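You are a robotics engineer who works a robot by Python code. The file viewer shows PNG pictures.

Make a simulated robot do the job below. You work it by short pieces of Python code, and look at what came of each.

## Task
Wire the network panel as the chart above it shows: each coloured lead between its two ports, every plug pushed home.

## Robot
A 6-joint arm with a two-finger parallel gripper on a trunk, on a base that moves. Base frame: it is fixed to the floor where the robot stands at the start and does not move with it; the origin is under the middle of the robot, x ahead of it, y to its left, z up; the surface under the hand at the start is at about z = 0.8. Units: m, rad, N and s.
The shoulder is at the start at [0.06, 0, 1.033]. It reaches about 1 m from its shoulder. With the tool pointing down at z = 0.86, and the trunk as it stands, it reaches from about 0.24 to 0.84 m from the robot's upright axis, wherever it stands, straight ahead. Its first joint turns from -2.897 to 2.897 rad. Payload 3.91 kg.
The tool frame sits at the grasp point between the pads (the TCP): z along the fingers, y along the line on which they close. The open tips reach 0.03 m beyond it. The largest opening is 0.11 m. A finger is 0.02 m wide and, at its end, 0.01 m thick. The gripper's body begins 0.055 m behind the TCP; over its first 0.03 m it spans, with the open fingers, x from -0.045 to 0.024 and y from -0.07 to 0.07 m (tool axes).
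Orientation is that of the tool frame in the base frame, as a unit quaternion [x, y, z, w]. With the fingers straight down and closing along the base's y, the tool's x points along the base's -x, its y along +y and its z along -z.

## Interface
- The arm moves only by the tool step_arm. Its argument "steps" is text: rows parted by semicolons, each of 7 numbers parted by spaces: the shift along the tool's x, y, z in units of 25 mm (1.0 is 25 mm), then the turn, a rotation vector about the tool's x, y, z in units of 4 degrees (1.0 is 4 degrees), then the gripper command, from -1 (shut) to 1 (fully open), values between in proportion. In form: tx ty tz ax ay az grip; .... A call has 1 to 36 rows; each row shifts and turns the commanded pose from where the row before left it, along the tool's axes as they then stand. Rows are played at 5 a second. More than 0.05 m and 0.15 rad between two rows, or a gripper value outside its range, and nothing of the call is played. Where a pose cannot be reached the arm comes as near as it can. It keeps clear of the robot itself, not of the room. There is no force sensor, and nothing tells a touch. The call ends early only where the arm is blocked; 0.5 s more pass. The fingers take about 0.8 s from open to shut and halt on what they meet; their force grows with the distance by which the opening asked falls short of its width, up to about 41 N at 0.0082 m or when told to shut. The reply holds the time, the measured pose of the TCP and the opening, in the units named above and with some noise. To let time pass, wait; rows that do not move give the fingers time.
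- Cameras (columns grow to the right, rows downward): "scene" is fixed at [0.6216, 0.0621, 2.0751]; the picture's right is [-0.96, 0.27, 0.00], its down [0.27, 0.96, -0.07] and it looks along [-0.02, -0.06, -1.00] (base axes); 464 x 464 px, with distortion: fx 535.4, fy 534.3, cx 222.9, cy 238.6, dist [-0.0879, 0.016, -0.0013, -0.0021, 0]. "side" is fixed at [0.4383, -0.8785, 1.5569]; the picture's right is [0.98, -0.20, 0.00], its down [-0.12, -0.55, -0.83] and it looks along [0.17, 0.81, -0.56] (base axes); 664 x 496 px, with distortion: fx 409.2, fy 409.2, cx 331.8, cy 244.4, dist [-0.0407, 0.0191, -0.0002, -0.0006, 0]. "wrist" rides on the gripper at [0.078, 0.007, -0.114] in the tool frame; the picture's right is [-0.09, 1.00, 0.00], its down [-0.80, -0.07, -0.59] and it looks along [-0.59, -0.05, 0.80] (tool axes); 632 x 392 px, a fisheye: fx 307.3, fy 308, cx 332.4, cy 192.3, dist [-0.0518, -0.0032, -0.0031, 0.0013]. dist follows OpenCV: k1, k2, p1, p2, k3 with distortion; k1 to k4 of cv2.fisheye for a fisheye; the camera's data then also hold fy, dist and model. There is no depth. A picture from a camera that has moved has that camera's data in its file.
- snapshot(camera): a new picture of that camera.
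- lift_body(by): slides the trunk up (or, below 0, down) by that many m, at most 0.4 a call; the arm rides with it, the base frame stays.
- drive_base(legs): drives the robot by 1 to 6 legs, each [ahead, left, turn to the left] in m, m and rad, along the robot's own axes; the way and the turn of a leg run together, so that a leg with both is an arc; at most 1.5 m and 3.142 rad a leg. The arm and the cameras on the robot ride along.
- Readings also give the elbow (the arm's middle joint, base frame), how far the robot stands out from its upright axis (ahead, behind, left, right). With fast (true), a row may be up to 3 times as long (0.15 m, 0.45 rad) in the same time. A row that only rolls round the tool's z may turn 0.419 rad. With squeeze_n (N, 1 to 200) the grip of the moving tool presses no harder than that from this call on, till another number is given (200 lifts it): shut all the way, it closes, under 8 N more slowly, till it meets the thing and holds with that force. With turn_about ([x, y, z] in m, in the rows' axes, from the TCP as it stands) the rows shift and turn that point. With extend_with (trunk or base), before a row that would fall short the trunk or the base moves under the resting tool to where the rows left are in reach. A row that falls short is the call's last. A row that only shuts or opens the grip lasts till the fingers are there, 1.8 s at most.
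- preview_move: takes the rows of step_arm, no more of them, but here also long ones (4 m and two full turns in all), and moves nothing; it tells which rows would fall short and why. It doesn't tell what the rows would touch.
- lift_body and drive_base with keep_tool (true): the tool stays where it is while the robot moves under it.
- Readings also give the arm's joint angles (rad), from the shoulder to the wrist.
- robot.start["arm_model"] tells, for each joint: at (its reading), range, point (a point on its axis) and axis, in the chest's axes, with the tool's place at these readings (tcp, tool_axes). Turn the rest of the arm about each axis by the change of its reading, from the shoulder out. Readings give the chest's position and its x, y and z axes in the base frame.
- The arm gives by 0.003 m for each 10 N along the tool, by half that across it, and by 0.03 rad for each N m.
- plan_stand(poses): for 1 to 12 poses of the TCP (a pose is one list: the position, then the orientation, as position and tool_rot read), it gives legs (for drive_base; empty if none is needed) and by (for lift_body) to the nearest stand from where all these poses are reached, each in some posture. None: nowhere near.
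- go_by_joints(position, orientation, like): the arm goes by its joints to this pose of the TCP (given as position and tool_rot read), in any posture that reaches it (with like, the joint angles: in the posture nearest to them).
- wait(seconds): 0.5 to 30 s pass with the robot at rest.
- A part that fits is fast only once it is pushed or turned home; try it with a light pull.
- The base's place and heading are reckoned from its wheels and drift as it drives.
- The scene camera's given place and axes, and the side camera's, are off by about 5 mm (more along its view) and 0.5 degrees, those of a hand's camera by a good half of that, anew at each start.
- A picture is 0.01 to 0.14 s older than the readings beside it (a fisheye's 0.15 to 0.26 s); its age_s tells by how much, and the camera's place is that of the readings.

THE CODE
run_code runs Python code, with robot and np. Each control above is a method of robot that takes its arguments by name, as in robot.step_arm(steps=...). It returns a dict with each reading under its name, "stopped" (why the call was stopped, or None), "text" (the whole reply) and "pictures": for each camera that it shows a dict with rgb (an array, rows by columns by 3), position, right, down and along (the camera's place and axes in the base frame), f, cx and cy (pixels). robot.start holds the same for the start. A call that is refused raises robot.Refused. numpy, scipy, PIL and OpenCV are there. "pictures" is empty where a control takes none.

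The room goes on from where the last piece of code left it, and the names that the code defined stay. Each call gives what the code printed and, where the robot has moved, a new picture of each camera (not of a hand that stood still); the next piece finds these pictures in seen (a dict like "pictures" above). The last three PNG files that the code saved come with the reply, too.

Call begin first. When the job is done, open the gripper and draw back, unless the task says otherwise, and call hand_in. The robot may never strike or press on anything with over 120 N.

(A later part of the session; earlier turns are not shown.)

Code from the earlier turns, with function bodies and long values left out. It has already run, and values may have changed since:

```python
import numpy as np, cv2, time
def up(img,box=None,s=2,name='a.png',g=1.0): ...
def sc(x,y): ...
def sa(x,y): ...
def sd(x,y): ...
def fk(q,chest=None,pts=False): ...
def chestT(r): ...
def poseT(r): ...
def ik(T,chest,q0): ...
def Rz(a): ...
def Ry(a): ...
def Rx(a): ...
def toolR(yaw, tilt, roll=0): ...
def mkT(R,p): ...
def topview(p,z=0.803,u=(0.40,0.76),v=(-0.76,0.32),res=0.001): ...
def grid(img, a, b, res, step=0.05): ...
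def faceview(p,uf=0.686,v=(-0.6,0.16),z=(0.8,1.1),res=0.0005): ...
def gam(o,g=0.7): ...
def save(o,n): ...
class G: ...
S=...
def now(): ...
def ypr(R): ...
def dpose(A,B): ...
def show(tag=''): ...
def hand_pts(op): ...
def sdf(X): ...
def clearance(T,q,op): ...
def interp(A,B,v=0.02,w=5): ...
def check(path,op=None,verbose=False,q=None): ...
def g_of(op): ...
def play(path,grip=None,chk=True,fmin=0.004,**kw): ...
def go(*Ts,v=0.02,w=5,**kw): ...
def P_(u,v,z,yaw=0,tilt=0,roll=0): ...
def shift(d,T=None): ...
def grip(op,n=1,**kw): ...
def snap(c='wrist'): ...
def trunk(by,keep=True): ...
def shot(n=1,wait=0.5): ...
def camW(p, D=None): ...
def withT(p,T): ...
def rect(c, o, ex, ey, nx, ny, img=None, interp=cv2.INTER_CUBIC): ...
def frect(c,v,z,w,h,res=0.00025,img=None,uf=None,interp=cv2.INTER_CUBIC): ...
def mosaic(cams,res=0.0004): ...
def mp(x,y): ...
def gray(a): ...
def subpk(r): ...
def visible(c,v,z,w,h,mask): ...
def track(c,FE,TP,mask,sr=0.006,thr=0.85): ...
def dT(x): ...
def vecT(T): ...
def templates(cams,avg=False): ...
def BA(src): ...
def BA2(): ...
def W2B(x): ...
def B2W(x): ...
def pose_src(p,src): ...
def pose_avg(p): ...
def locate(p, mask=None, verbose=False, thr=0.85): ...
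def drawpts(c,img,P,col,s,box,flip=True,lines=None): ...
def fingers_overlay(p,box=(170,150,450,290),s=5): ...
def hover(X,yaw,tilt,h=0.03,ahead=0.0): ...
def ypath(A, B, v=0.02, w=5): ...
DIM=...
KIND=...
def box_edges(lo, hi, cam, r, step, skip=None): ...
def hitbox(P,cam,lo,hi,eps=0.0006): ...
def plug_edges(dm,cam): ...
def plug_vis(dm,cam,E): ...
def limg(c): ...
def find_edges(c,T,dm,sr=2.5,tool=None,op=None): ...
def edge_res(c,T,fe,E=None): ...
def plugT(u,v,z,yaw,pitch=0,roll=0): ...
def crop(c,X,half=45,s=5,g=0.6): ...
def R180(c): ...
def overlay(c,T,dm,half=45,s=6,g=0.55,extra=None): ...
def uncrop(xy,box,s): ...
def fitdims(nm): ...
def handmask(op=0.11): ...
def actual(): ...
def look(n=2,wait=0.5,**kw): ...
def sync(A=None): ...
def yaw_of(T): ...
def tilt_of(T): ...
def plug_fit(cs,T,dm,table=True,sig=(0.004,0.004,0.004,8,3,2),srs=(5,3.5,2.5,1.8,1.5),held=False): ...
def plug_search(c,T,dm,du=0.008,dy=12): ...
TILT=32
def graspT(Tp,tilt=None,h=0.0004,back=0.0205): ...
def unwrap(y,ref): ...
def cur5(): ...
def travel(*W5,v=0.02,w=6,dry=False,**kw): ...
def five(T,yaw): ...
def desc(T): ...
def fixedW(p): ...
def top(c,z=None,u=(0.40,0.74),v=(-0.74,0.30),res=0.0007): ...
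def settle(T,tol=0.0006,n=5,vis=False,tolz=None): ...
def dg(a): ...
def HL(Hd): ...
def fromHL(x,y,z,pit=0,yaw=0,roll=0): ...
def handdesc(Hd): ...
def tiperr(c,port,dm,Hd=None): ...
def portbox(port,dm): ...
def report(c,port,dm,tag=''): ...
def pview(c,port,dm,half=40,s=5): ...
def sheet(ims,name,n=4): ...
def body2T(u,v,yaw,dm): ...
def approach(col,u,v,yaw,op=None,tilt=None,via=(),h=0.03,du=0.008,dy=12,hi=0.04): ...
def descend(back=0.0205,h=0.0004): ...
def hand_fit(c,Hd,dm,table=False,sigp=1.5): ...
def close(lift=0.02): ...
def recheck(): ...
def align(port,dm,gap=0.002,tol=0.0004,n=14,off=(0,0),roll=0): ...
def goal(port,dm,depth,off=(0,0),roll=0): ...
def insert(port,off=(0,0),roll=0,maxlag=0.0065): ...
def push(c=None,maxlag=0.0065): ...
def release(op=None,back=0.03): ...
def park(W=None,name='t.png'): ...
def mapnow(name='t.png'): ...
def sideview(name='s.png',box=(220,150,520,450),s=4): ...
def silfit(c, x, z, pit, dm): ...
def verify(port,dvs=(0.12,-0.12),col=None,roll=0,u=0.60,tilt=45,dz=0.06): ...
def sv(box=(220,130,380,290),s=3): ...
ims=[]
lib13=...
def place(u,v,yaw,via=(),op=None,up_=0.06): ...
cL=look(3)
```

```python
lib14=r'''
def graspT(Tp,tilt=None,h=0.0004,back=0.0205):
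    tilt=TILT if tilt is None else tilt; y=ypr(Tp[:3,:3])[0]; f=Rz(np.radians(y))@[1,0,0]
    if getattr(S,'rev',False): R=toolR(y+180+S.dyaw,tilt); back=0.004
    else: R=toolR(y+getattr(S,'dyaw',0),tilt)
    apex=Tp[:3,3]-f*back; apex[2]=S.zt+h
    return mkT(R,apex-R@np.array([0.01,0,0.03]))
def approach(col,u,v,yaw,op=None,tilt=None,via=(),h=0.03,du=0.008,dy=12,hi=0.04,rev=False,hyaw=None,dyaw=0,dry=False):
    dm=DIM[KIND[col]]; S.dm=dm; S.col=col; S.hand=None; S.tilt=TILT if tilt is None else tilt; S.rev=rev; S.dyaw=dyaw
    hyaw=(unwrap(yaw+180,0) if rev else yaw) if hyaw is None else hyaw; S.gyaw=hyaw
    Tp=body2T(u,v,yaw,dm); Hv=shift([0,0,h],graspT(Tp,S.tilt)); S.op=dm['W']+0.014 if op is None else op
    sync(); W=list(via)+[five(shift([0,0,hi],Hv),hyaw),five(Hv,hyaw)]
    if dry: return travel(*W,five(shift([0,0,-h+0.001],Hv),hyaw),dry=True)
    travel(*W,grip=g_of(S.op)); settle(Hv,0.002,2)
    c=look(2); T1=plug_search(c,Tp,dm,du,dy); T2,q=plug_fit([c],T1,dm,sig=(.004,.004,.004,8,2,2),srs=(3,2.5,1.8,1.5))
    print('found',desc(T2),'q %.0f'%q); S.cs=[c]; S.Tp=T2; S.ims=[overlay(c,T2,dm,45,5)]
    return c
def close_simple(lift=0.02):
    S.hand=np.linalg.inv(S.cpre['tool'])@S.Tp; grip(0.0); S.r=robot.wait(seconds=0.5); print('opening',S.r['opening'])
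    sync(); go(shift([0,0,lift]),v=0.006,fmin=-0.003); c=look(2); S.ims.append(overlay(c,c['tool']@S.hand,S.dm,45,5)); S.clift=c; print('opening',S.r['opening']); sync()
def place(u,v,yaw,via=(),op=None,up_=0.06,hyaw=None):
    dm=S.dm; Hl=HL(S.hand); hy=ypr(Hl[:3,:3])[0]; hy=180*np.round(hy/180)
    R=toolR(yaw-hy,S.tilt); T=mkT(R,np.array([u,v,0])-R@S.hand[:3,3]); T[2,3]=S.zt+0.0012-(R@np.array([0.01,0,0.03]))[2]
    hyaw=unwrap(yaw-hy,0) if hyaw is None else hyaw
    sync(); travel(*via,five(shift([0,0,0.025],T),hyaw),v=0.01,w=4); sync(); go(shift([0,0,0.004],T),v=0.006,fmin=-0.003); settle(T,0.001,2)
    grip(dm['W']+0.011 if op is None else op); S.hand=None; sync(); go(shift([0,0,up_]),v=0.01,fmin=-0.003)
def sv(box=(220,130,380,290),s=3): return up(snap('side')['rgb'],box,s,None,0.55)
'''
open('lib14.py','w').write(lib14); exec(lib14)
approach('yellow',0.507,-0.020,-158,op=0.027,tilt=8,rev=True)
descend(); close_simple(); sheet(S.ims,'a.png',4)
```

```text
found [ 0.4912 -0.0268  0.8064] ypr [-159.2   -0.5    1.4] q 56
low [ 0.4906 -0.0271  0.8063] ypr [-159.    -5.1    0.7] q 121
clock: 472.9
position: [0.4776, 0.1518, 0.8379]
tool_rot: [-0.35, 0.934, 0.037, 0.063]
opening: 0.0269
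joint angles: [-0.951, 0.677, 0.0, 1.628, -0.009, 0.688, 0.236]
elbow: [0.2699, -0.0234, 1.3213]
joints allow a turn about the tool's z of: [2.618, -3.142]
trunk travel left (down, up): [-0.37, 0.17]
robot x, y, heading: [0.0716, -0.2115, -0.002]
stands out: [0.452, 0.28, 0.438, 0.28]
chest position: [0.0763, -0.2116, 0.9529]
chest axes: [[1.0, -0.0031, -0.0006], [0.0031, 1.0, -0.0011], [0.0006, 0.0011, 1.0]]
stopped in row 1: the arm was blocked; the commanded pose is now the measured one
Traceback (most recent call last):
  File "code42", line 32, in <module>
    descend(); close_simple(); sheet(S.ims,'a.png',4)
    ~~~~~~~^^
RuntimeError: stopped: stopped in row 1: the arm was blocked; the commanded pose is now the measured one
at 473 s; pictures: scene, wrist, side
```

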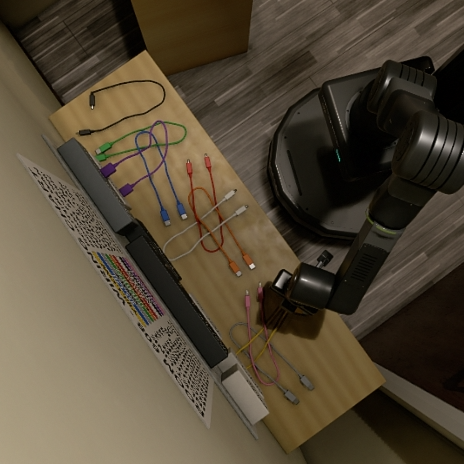

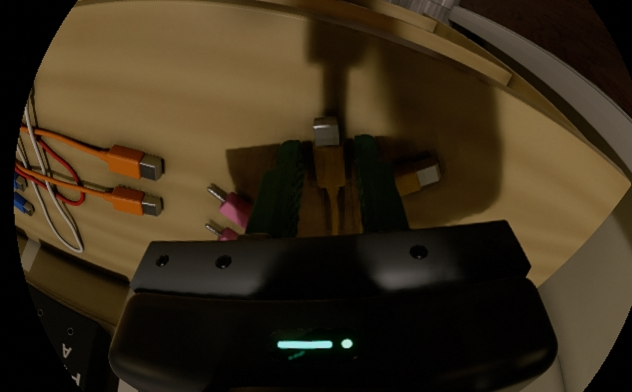

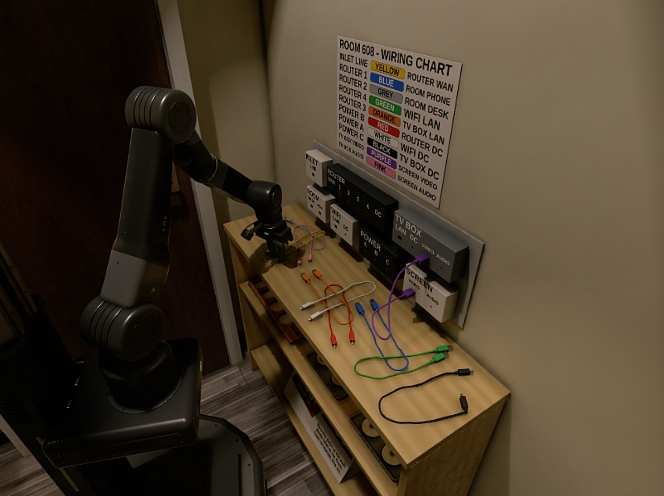

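```python
src=open('lib9.py').read().replace("        sync(A); go(T,v=0.008,w=3,fmin=-0.003)","        if i>0 and dp[2]<-0.003 and T[2,3]<0.85: sync(A); go(shift([0,0,0.012]),v=0.006,chk=False); raise RuntimeError('fingers rest on something, %.1f mm high; lifted off'%(-dp[2]*1e3))\n        sync(A); go(T,v=0.008,w=3,fmin=-0.003)")
open('lib9.py','w').write(src); exec(src)
src=open('lib11.py').read().replace("sync(); go(shift([0,0,0.002],Gt),v=0.005,fmin=-0.003); e=settle","sync(); go(shift([0,0,0.002],Gt),v=0.005,fmin=-0.003)\n    if actual()[2,3]-Gt[2,3]>0.0048: sync(); go(shift([0,0,0.012]),v=0.006,chk=False); raise RuntimeError('fingers rest on something; lifted off')\n    e=settle")
open('lib11.py','w').write(src); exec(src[src.index('def descend'):src.index('def hand_fit')])
sync(); go(shift([0,0,0.03]),v=0.006,chk=False); c=look(3)
def plan_view(c,u,v,z=None,half=0.05,res=0.00015,tool=None,op=None):
    z=S.zt+0.008 if z is None else z; n=int(2*half/res)+1
    im=grid(gam(rect(c,[u,v,z],[0,-res,0],[-res,0,0],n,n),0.55),(u-half,u+half),(v-half,v+half),res,0.01)
    if tool is not None:
        for sg in (-1,1):
            P=np.array([(0.01,sg*op/2,0.03),(-0.01,sg*op/2,0.03),(-0.01,sg*(op/2+.01),0.03),(0.01,sg*(op/2+.01),0.03)])@tool[:3,:3].T+tool[:3,3]
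            cv2.polylines(im,[np.c_[(v+half-P[:,1])/res,(u+half-P[:,0])/res].round().astype(np.int32)],True,(255,0,0),1,cv2.LINE_AA)
    return im
T,q=plug_fit([c],S.Tp,S.dm,sig=(.004,.004,.004,8,3,3)); print(desc(T),q); S.Tp=T; S.cs=[c]
save(np.hstack([plan_view(c,0.505,-0.005,tool=graspT(T,S.tilt),op=0.027),plan_view(c,0.505,-0.005,tool=shift(T[:3,0]*0.008,graspT(T,S.tilt)),op=0.021)]),'a.png')
```

```text
[ 0.4906 -0.027   0.8062] ypr [-159.1   -5.5    0.2] 59.56614397466183
at 475 s; pictures: scene, wrist, side, a.png
```

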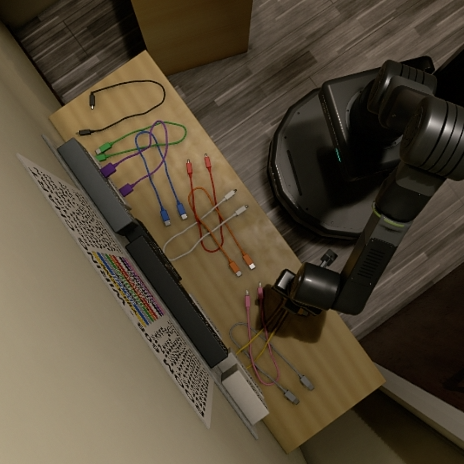

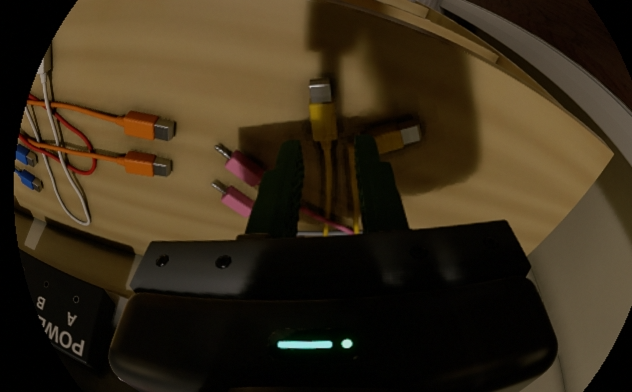

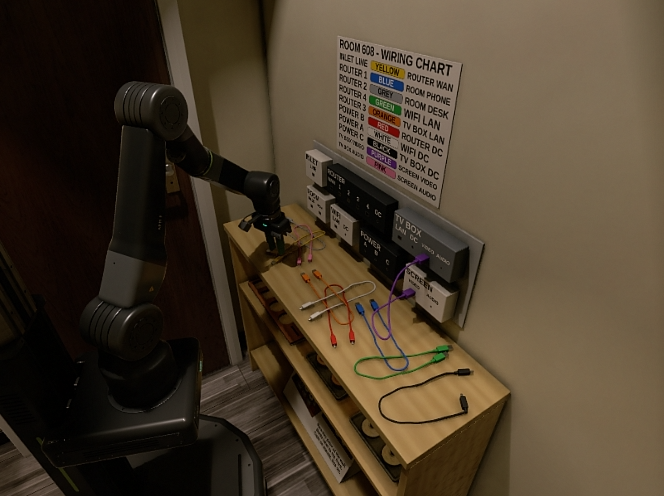

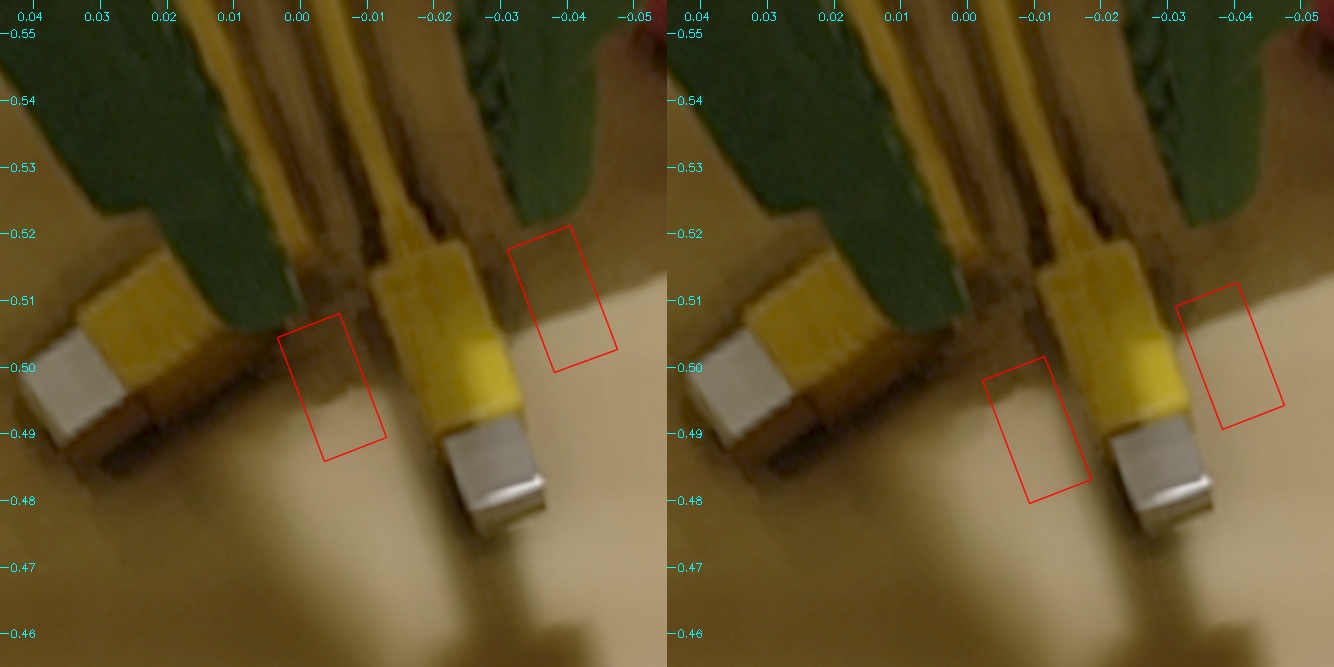

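```python
src=open('lib14.py').read().replace("back=0.004\n","back=0.004+(back-0.0205)\n"); open('lib14.py','w').write(src); exec(src)
grip(0.022); S.ims=[]
descend(back=0.0165); close_simple(); sheet(S.ims,'a.png',4)
ims=[]
travel([0.54,-0.01,0.91,22,8],v=0.008); ims.append(sv())
travel([0.58,0.0,0.98,22,20],v=0.008); ims.append(sv())
travel([0.61,0.02,1.05,22,30],v=0.008); ims.append(sv())
sheet(ims,'b.png')
```

```text
low [ 0.4905 -0.0273  0.8063] ypr [-159.1   -5.     1.1] q 92
at grasp, err mm [0.58 0.77 1.41]
pre [ 0.4899 -0.0268  0.8062] ypr [-158.5   -4.5    0.4] q 53
opening 0.0138
opening 0.0138
at 492 s; pictures: scene, wrist, side, a.png, b.png
```

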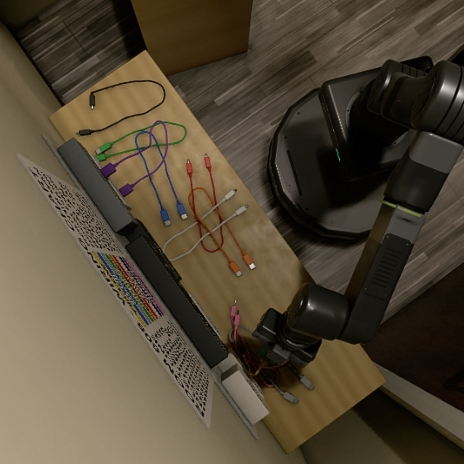

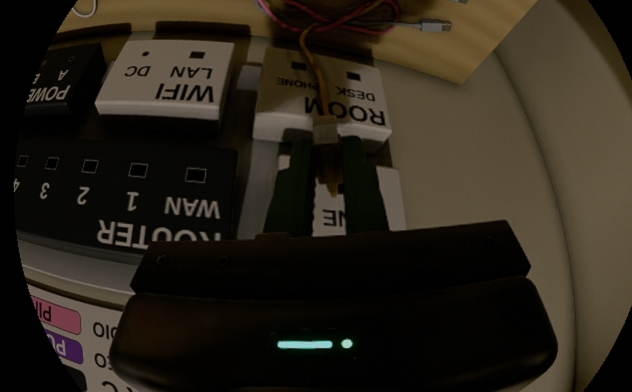

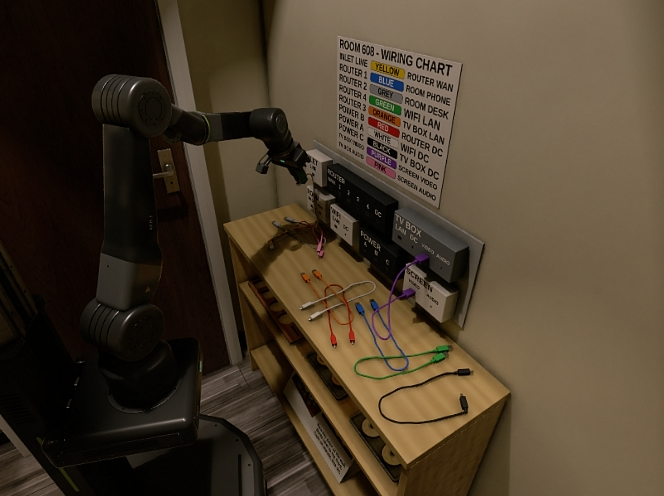

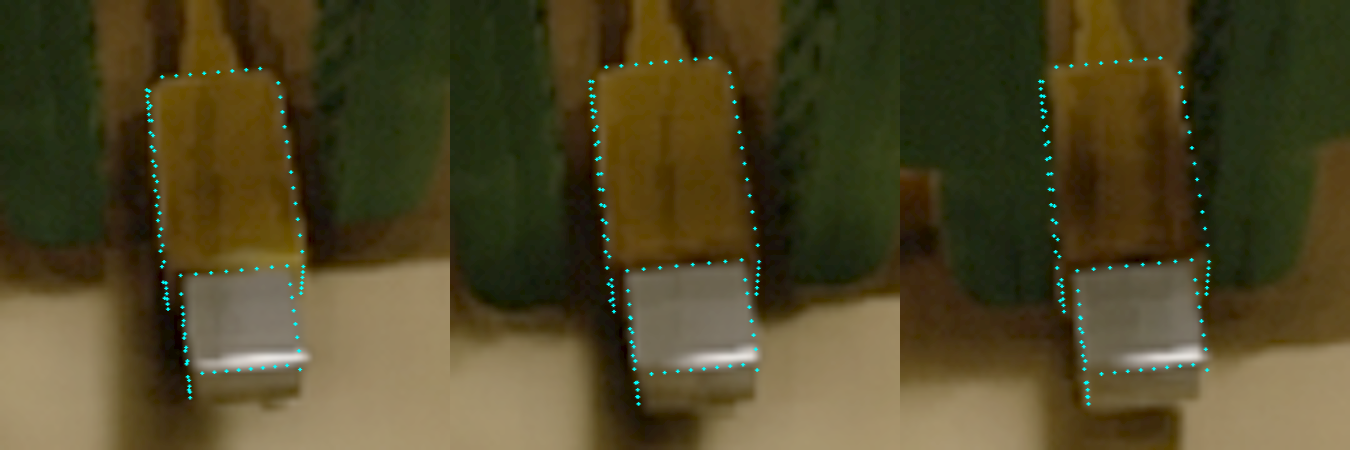

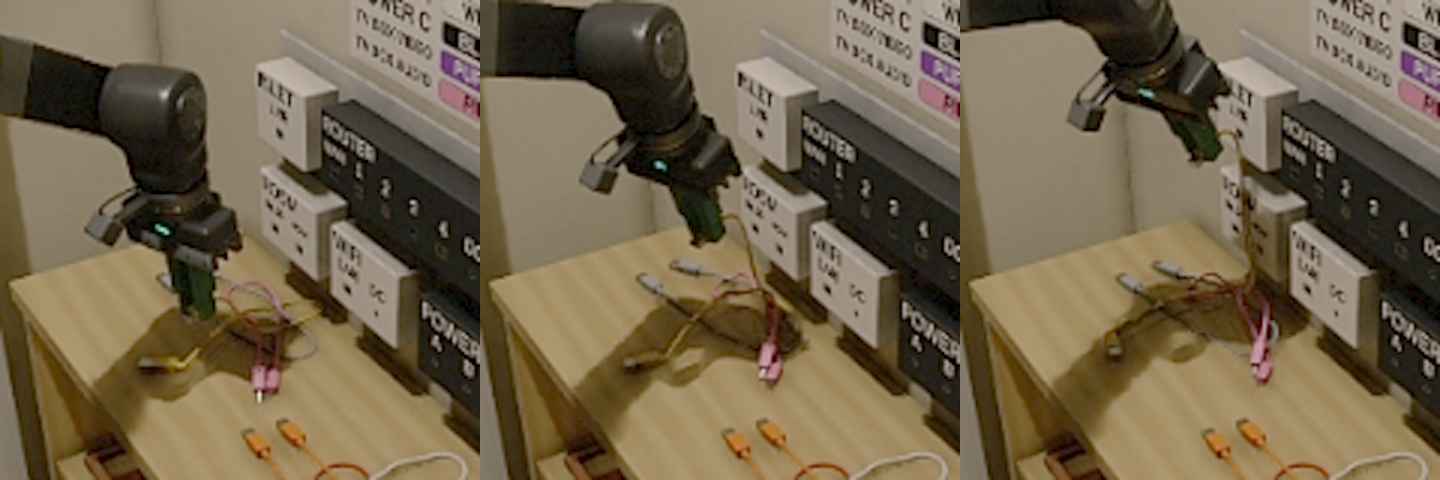

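```python
DIM['lan']['W']=0.0142
ims=[]
for w_ in ([0.62,0.03,1.11,22,30],[0.62,0.03,1.16,22,30],[0.62,0.03,1.21,22,30],[0.62,0.03,1.25,22,30]):
    travel(w_,v=0.008,w=4); ims.append(sv((230,160,360,290),4))
sheet(ims,'b.png',2)
```

```text
at 501 s; pictures: scene, wrist, side, b.png
```

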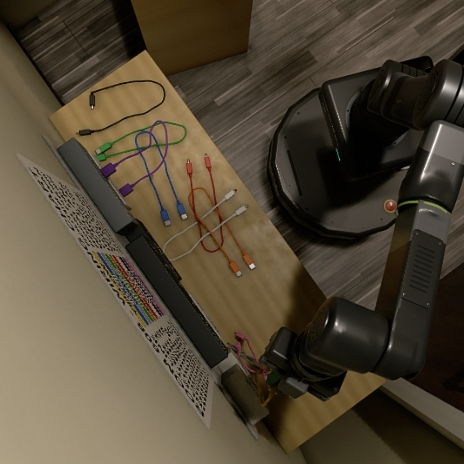

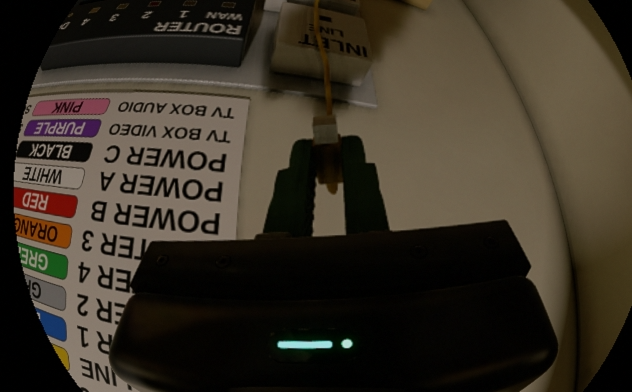

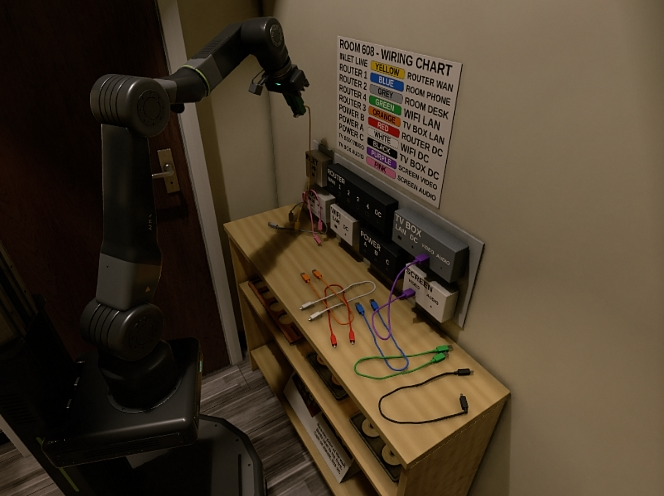

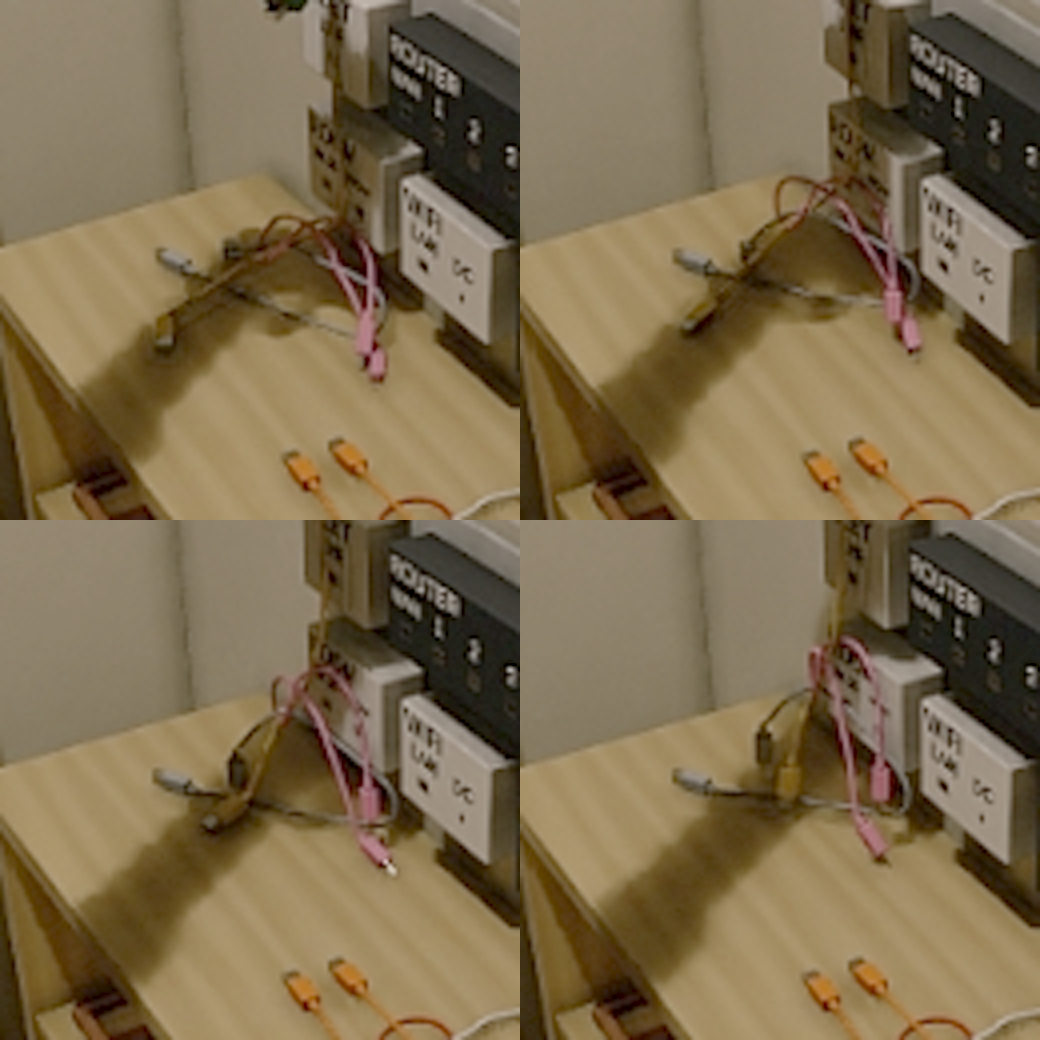

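```python
travel([0.55,0.06,1.25,10,10],[0.53,0.08,1.25,0,-15],v=0.008,w=3); S.r=robot.wait(seconds=1); show()
c=look(3); up(R180(c),(216,150,416,350),5,'a.png',0.5); sideview('b.png',(240,150,350,270),8)
```

```text
check: clear(finger,body,arm) [0.0846 0.0741 0.1263] ikerr 0.0624 maxjump 0.07 min wrist 1.43 q_end [-1.02  0.62  0.    0.56  0.17  2.01  0.75]
Traceback (most recent call last):
  File "code46", line 2, in <module>
    travel([0.55,0.06,1.25,10,10],[0.53,0.08,1.25,0,-15],v=0.008,w=3); S.r=robot.wait(seconds=1); show()
    ~~~~~~^^^^^^^^^^^^^^^^^^^^^^^^^^^^^^^^^^^^^^^^^^^^^^^^^^^^^^^^^^^
RuntimeError: path check failed
at 501 s; pictures: none, as the robot has not moved
```

```python
travel([0.55,0.06,1.25,10,15],v=0.008,w=3); trunk(0.15); sync()
travel([0.53,0.08,1.25,0,-12],v=0.008,w=3); S.r=robot.wait(seconds=1); show()
c=look(3); up(R180(c),(216,150,416,350),5,'a.png',0.5); sideview('b.png',(240,150,350,270),8)
```

```text
trunk t=508 p [0.552  0.0639 1.2493] err mm [ 2.   3.9 -0.7] deg [0.01 0.11 0.15] open 0.0138 q [-1.07  0.52  0.    1.09 -0.13  1.31  0.56] chest z 1.1031 
 t=511 p [0.5293 0.08   1.2495] err mm [-0.7 -0.  -0.5] deg [-0.21 -0.07  0.14] open 0.0138 q [-1.02  0.7   0.    0.74  0.13  1.86  0.7 ] chest z 1.103
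at 512 s; pictures: scene, wrist, side, a.png, b.png
```

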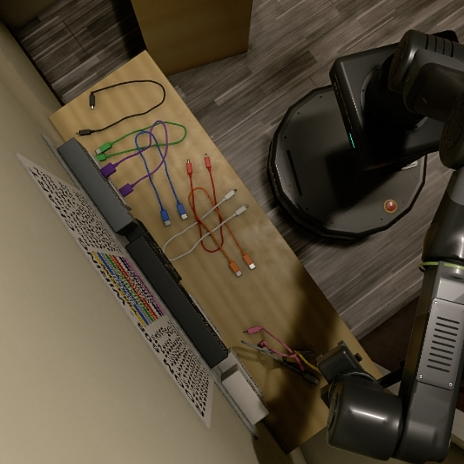

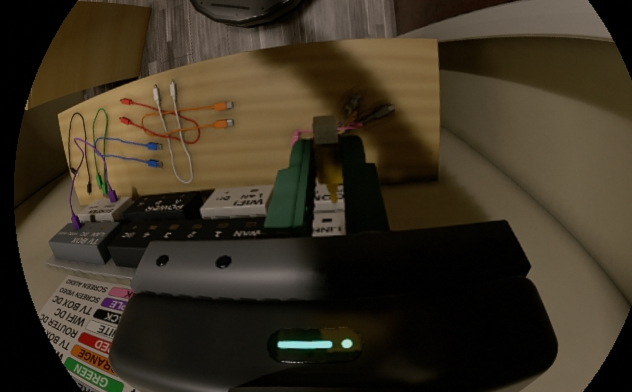

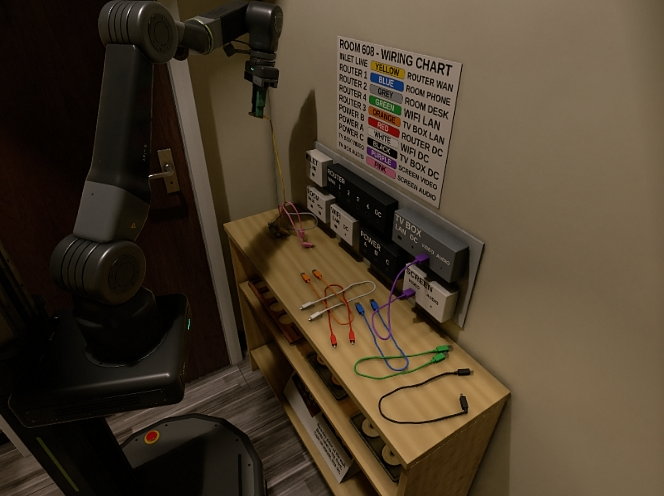

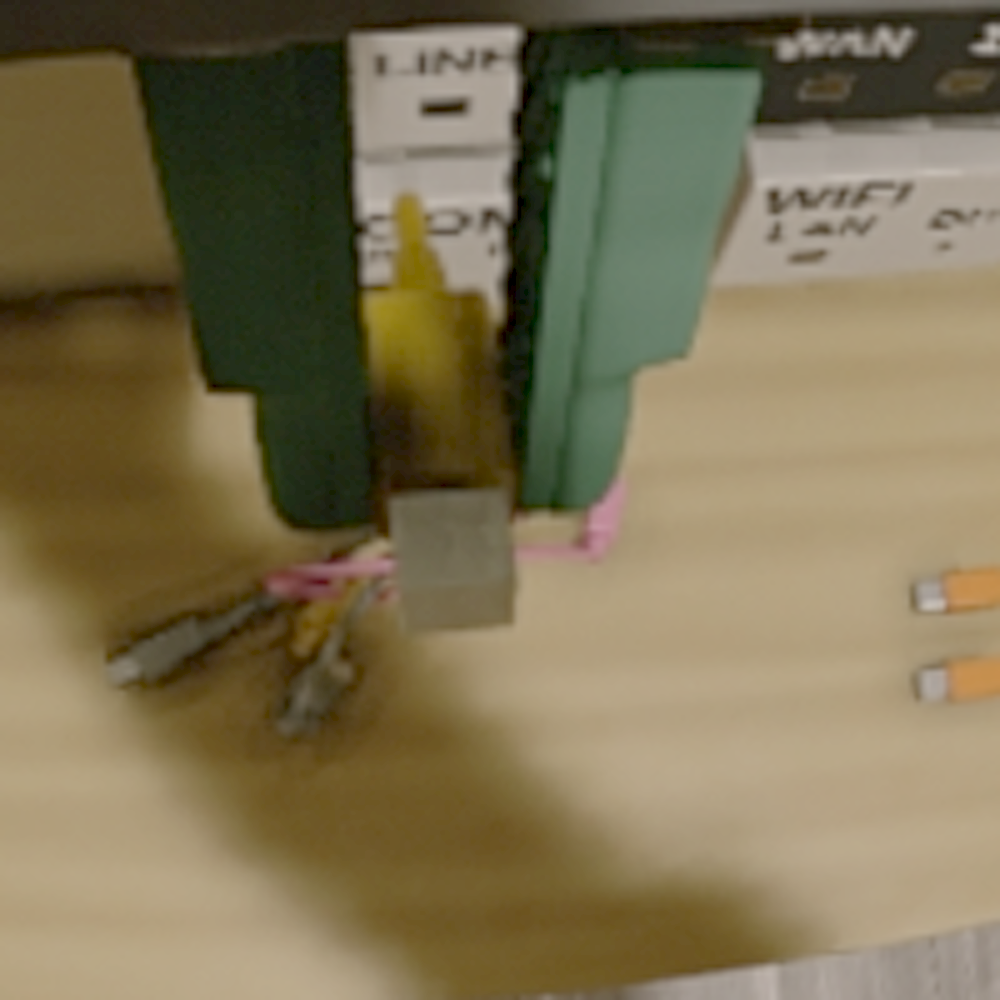

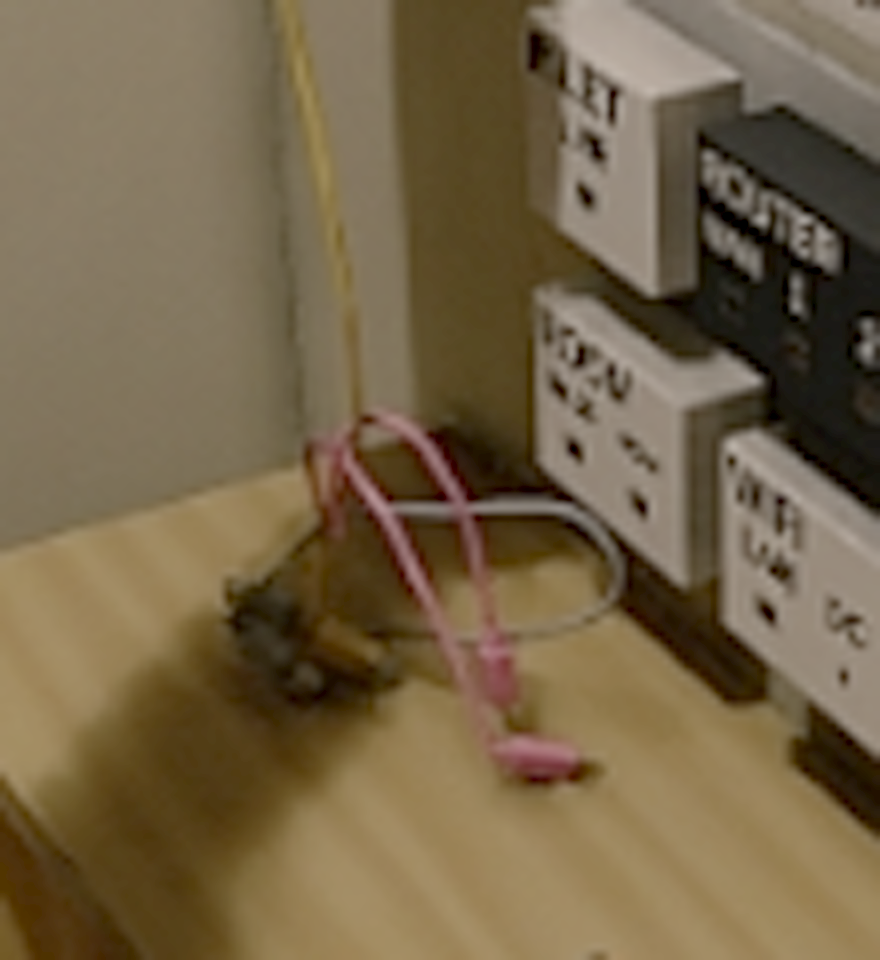

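```python
ims=[]
for w_ in ([0.53,0.07,1.29,0,5],[0.53,0.06,1.33,0,8],[0.53,0.06,1.37,0,10]):
    travel(w_,v=0.01,w=4); robot.wait(seconds=1); ims.append(sv((235,130,345,270),5))
sheet(ims,'b.png',3)
```

```text
at 521 s; pictures: scene, wrist, side, b.png
```

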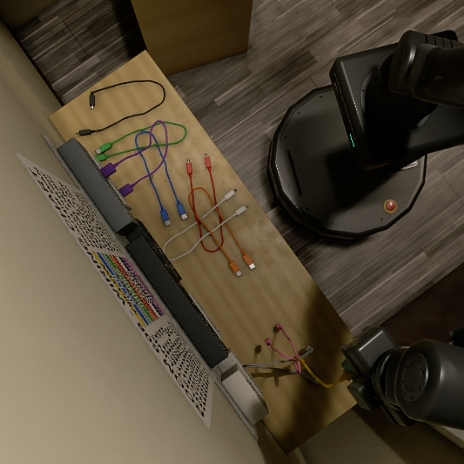

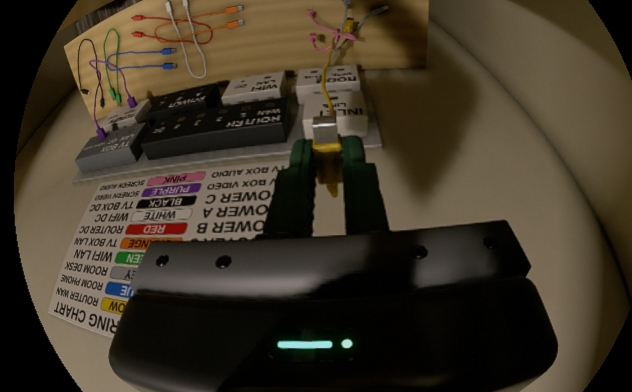

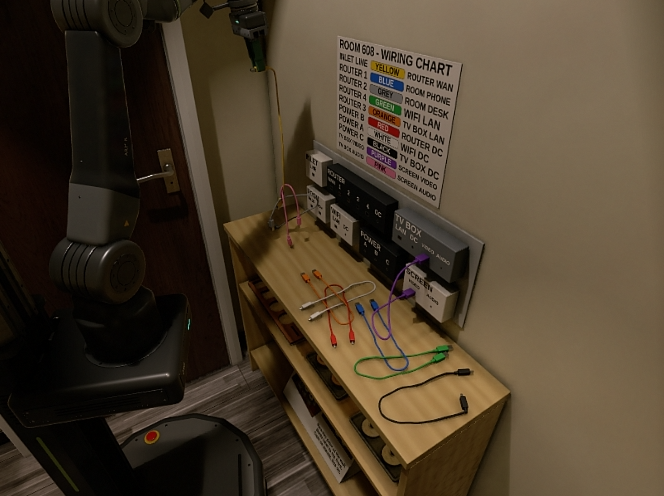

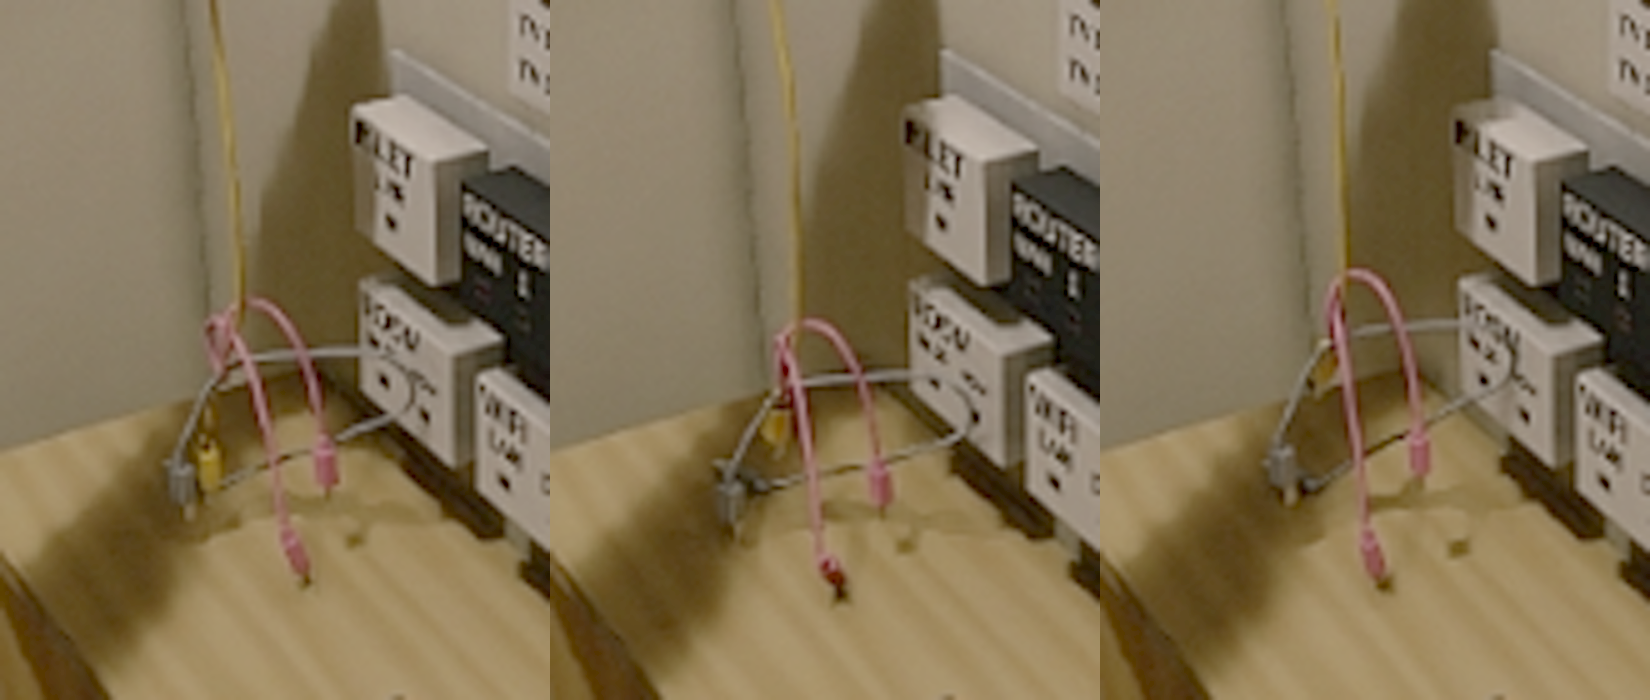

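```python
ims=[]
B=S.cmd.copy()
play([shift([0,0,z],B) for z in [0.02,-0.01,0.025,-0.01,0.025,-0.01,0.025,-0.01,0.025,0.0]]); robot.wait(seconds=1); ims.append(sv((235,130,345,270),5))
play([shift([0,y,z],B) for y,z in [(0.02,0.02),(-0.02,-0.01),(0.02,0.025),(-0.02,-0.01),(0.02,0.025),(-0.02,-0.01),(0.02,0.025),(-0.01,0.01),(0,0.02)]],chk=False); robot.wait(seconds=1); ims.append(sv((235,130,345,270),5))
sheet(ims,'b.png',3)
```

```text
Traceback (most recent call last):
  File "code49", line 5, in <module>
    play([shift([0,y,z],B) for y,z in [(0.02,0.02),(-0.02,-0.01),(0.02,0.025),(-0.02,-0.01),(0.02,0.025),(-0.02,-0.01),(0.02,0.025),(-0.01,0.01),(0,0.02)]],chk=False); robot.wait(seconds=1); ims.append(sv((235,130,345,270),5))
    ~~~~^^^^^^^^^^^^^^^^^^^^^^^^^^^^^^^^^^^^^^^^^^^^^^^^^^^^^^^^^^^^^^^^^^^^^^^^^^^^^^^^^^^^^^^^^^^^^^^^^^^^^^^^^^^^^^^^^^^^^^^^^^^^^^^^^^^^^^^^^^^^^^^^^^^^^^^^^^^^^^
Refused: row 3 steps farther than a row can; nothing moved
at 525 s; pictures: scene, wrist, side
```

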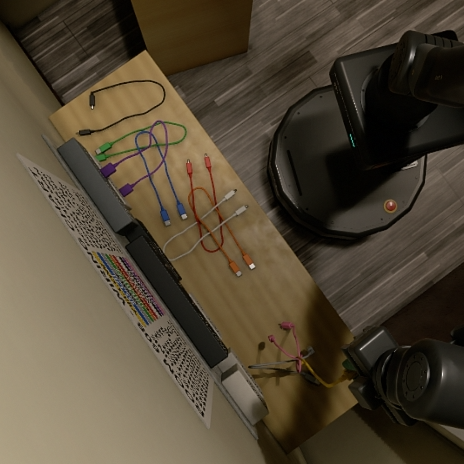

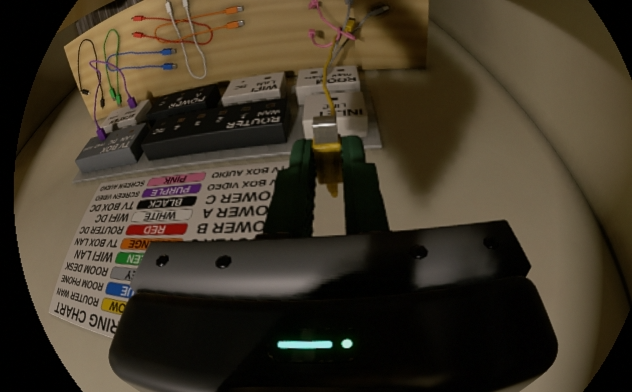

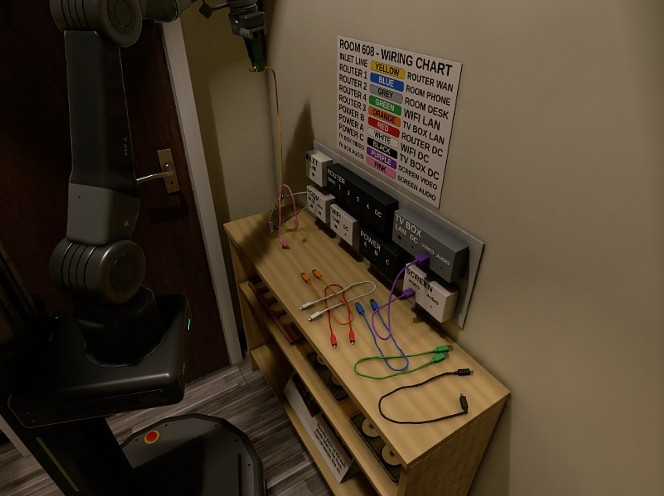

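```python
ims=[]
travel([0.53,0.06,1.24,0,10],[0.51,0.03,1.17,-30,8],v=0.01,w=4); ims.append(sv((220,130,380,290),3))
travel([0.49,0.0,1.06,-70,8],[0.48,0.03,0.96,-90,8],v=0.01,w=4); ims.append(sv((220,130,380,290),3))
travel([0.475,0.13,0.88,-90,8],v=0.01,w=4); ims.append(sv((220,130,380,290),3))
sheet(ims,'b.png',3)
```

```text
at 539 s; pictures: scene, wrist, side, b.png
```

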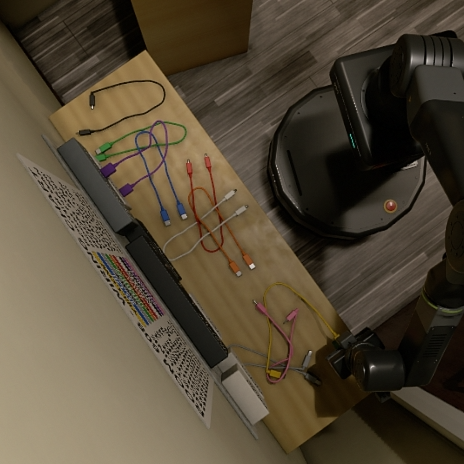

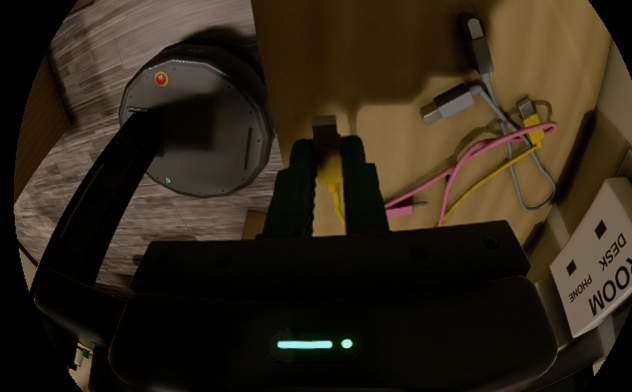

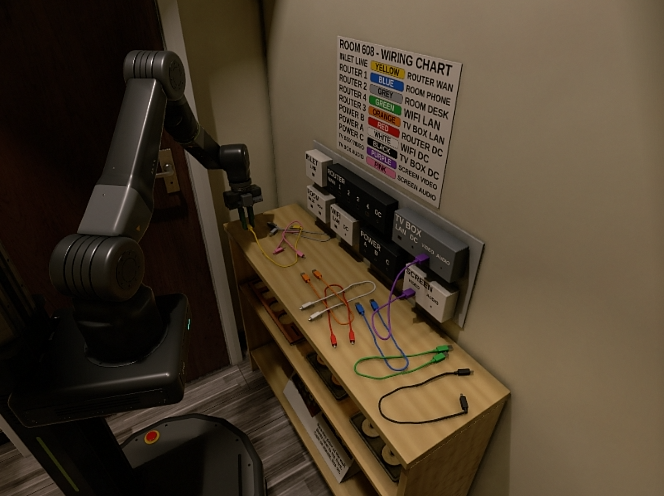

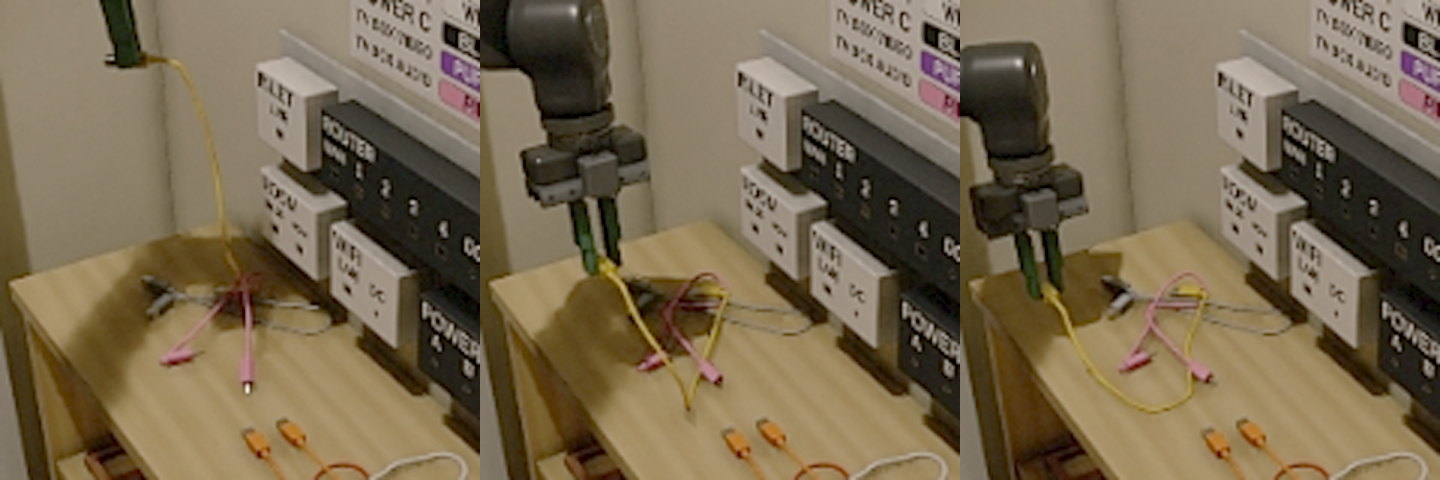

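```python
place(0.475,0.17,90,hyaw=-90)
travel([0.50,0.10,0.97,-40,15],[0.56,0.08,0.92,0,25],grip=1.0); cA=look(3)
travel([0.58,0.08,0.91,45,20]); cB=look(3)
travel([0.57,0.10,0.91,-50,20]); cC=look(3)
up(R180(cA),(140,170,500,392),4,'a.png',0.55); up(R180(cB),(140,170,500,392),4,'b.png',0.55); up(R180(cC),(140,170,500,392),4,'c.png',0.55)
```

```text
at 556 s; pictures: scene, wrist, side, a.png, b.png, c.png
```

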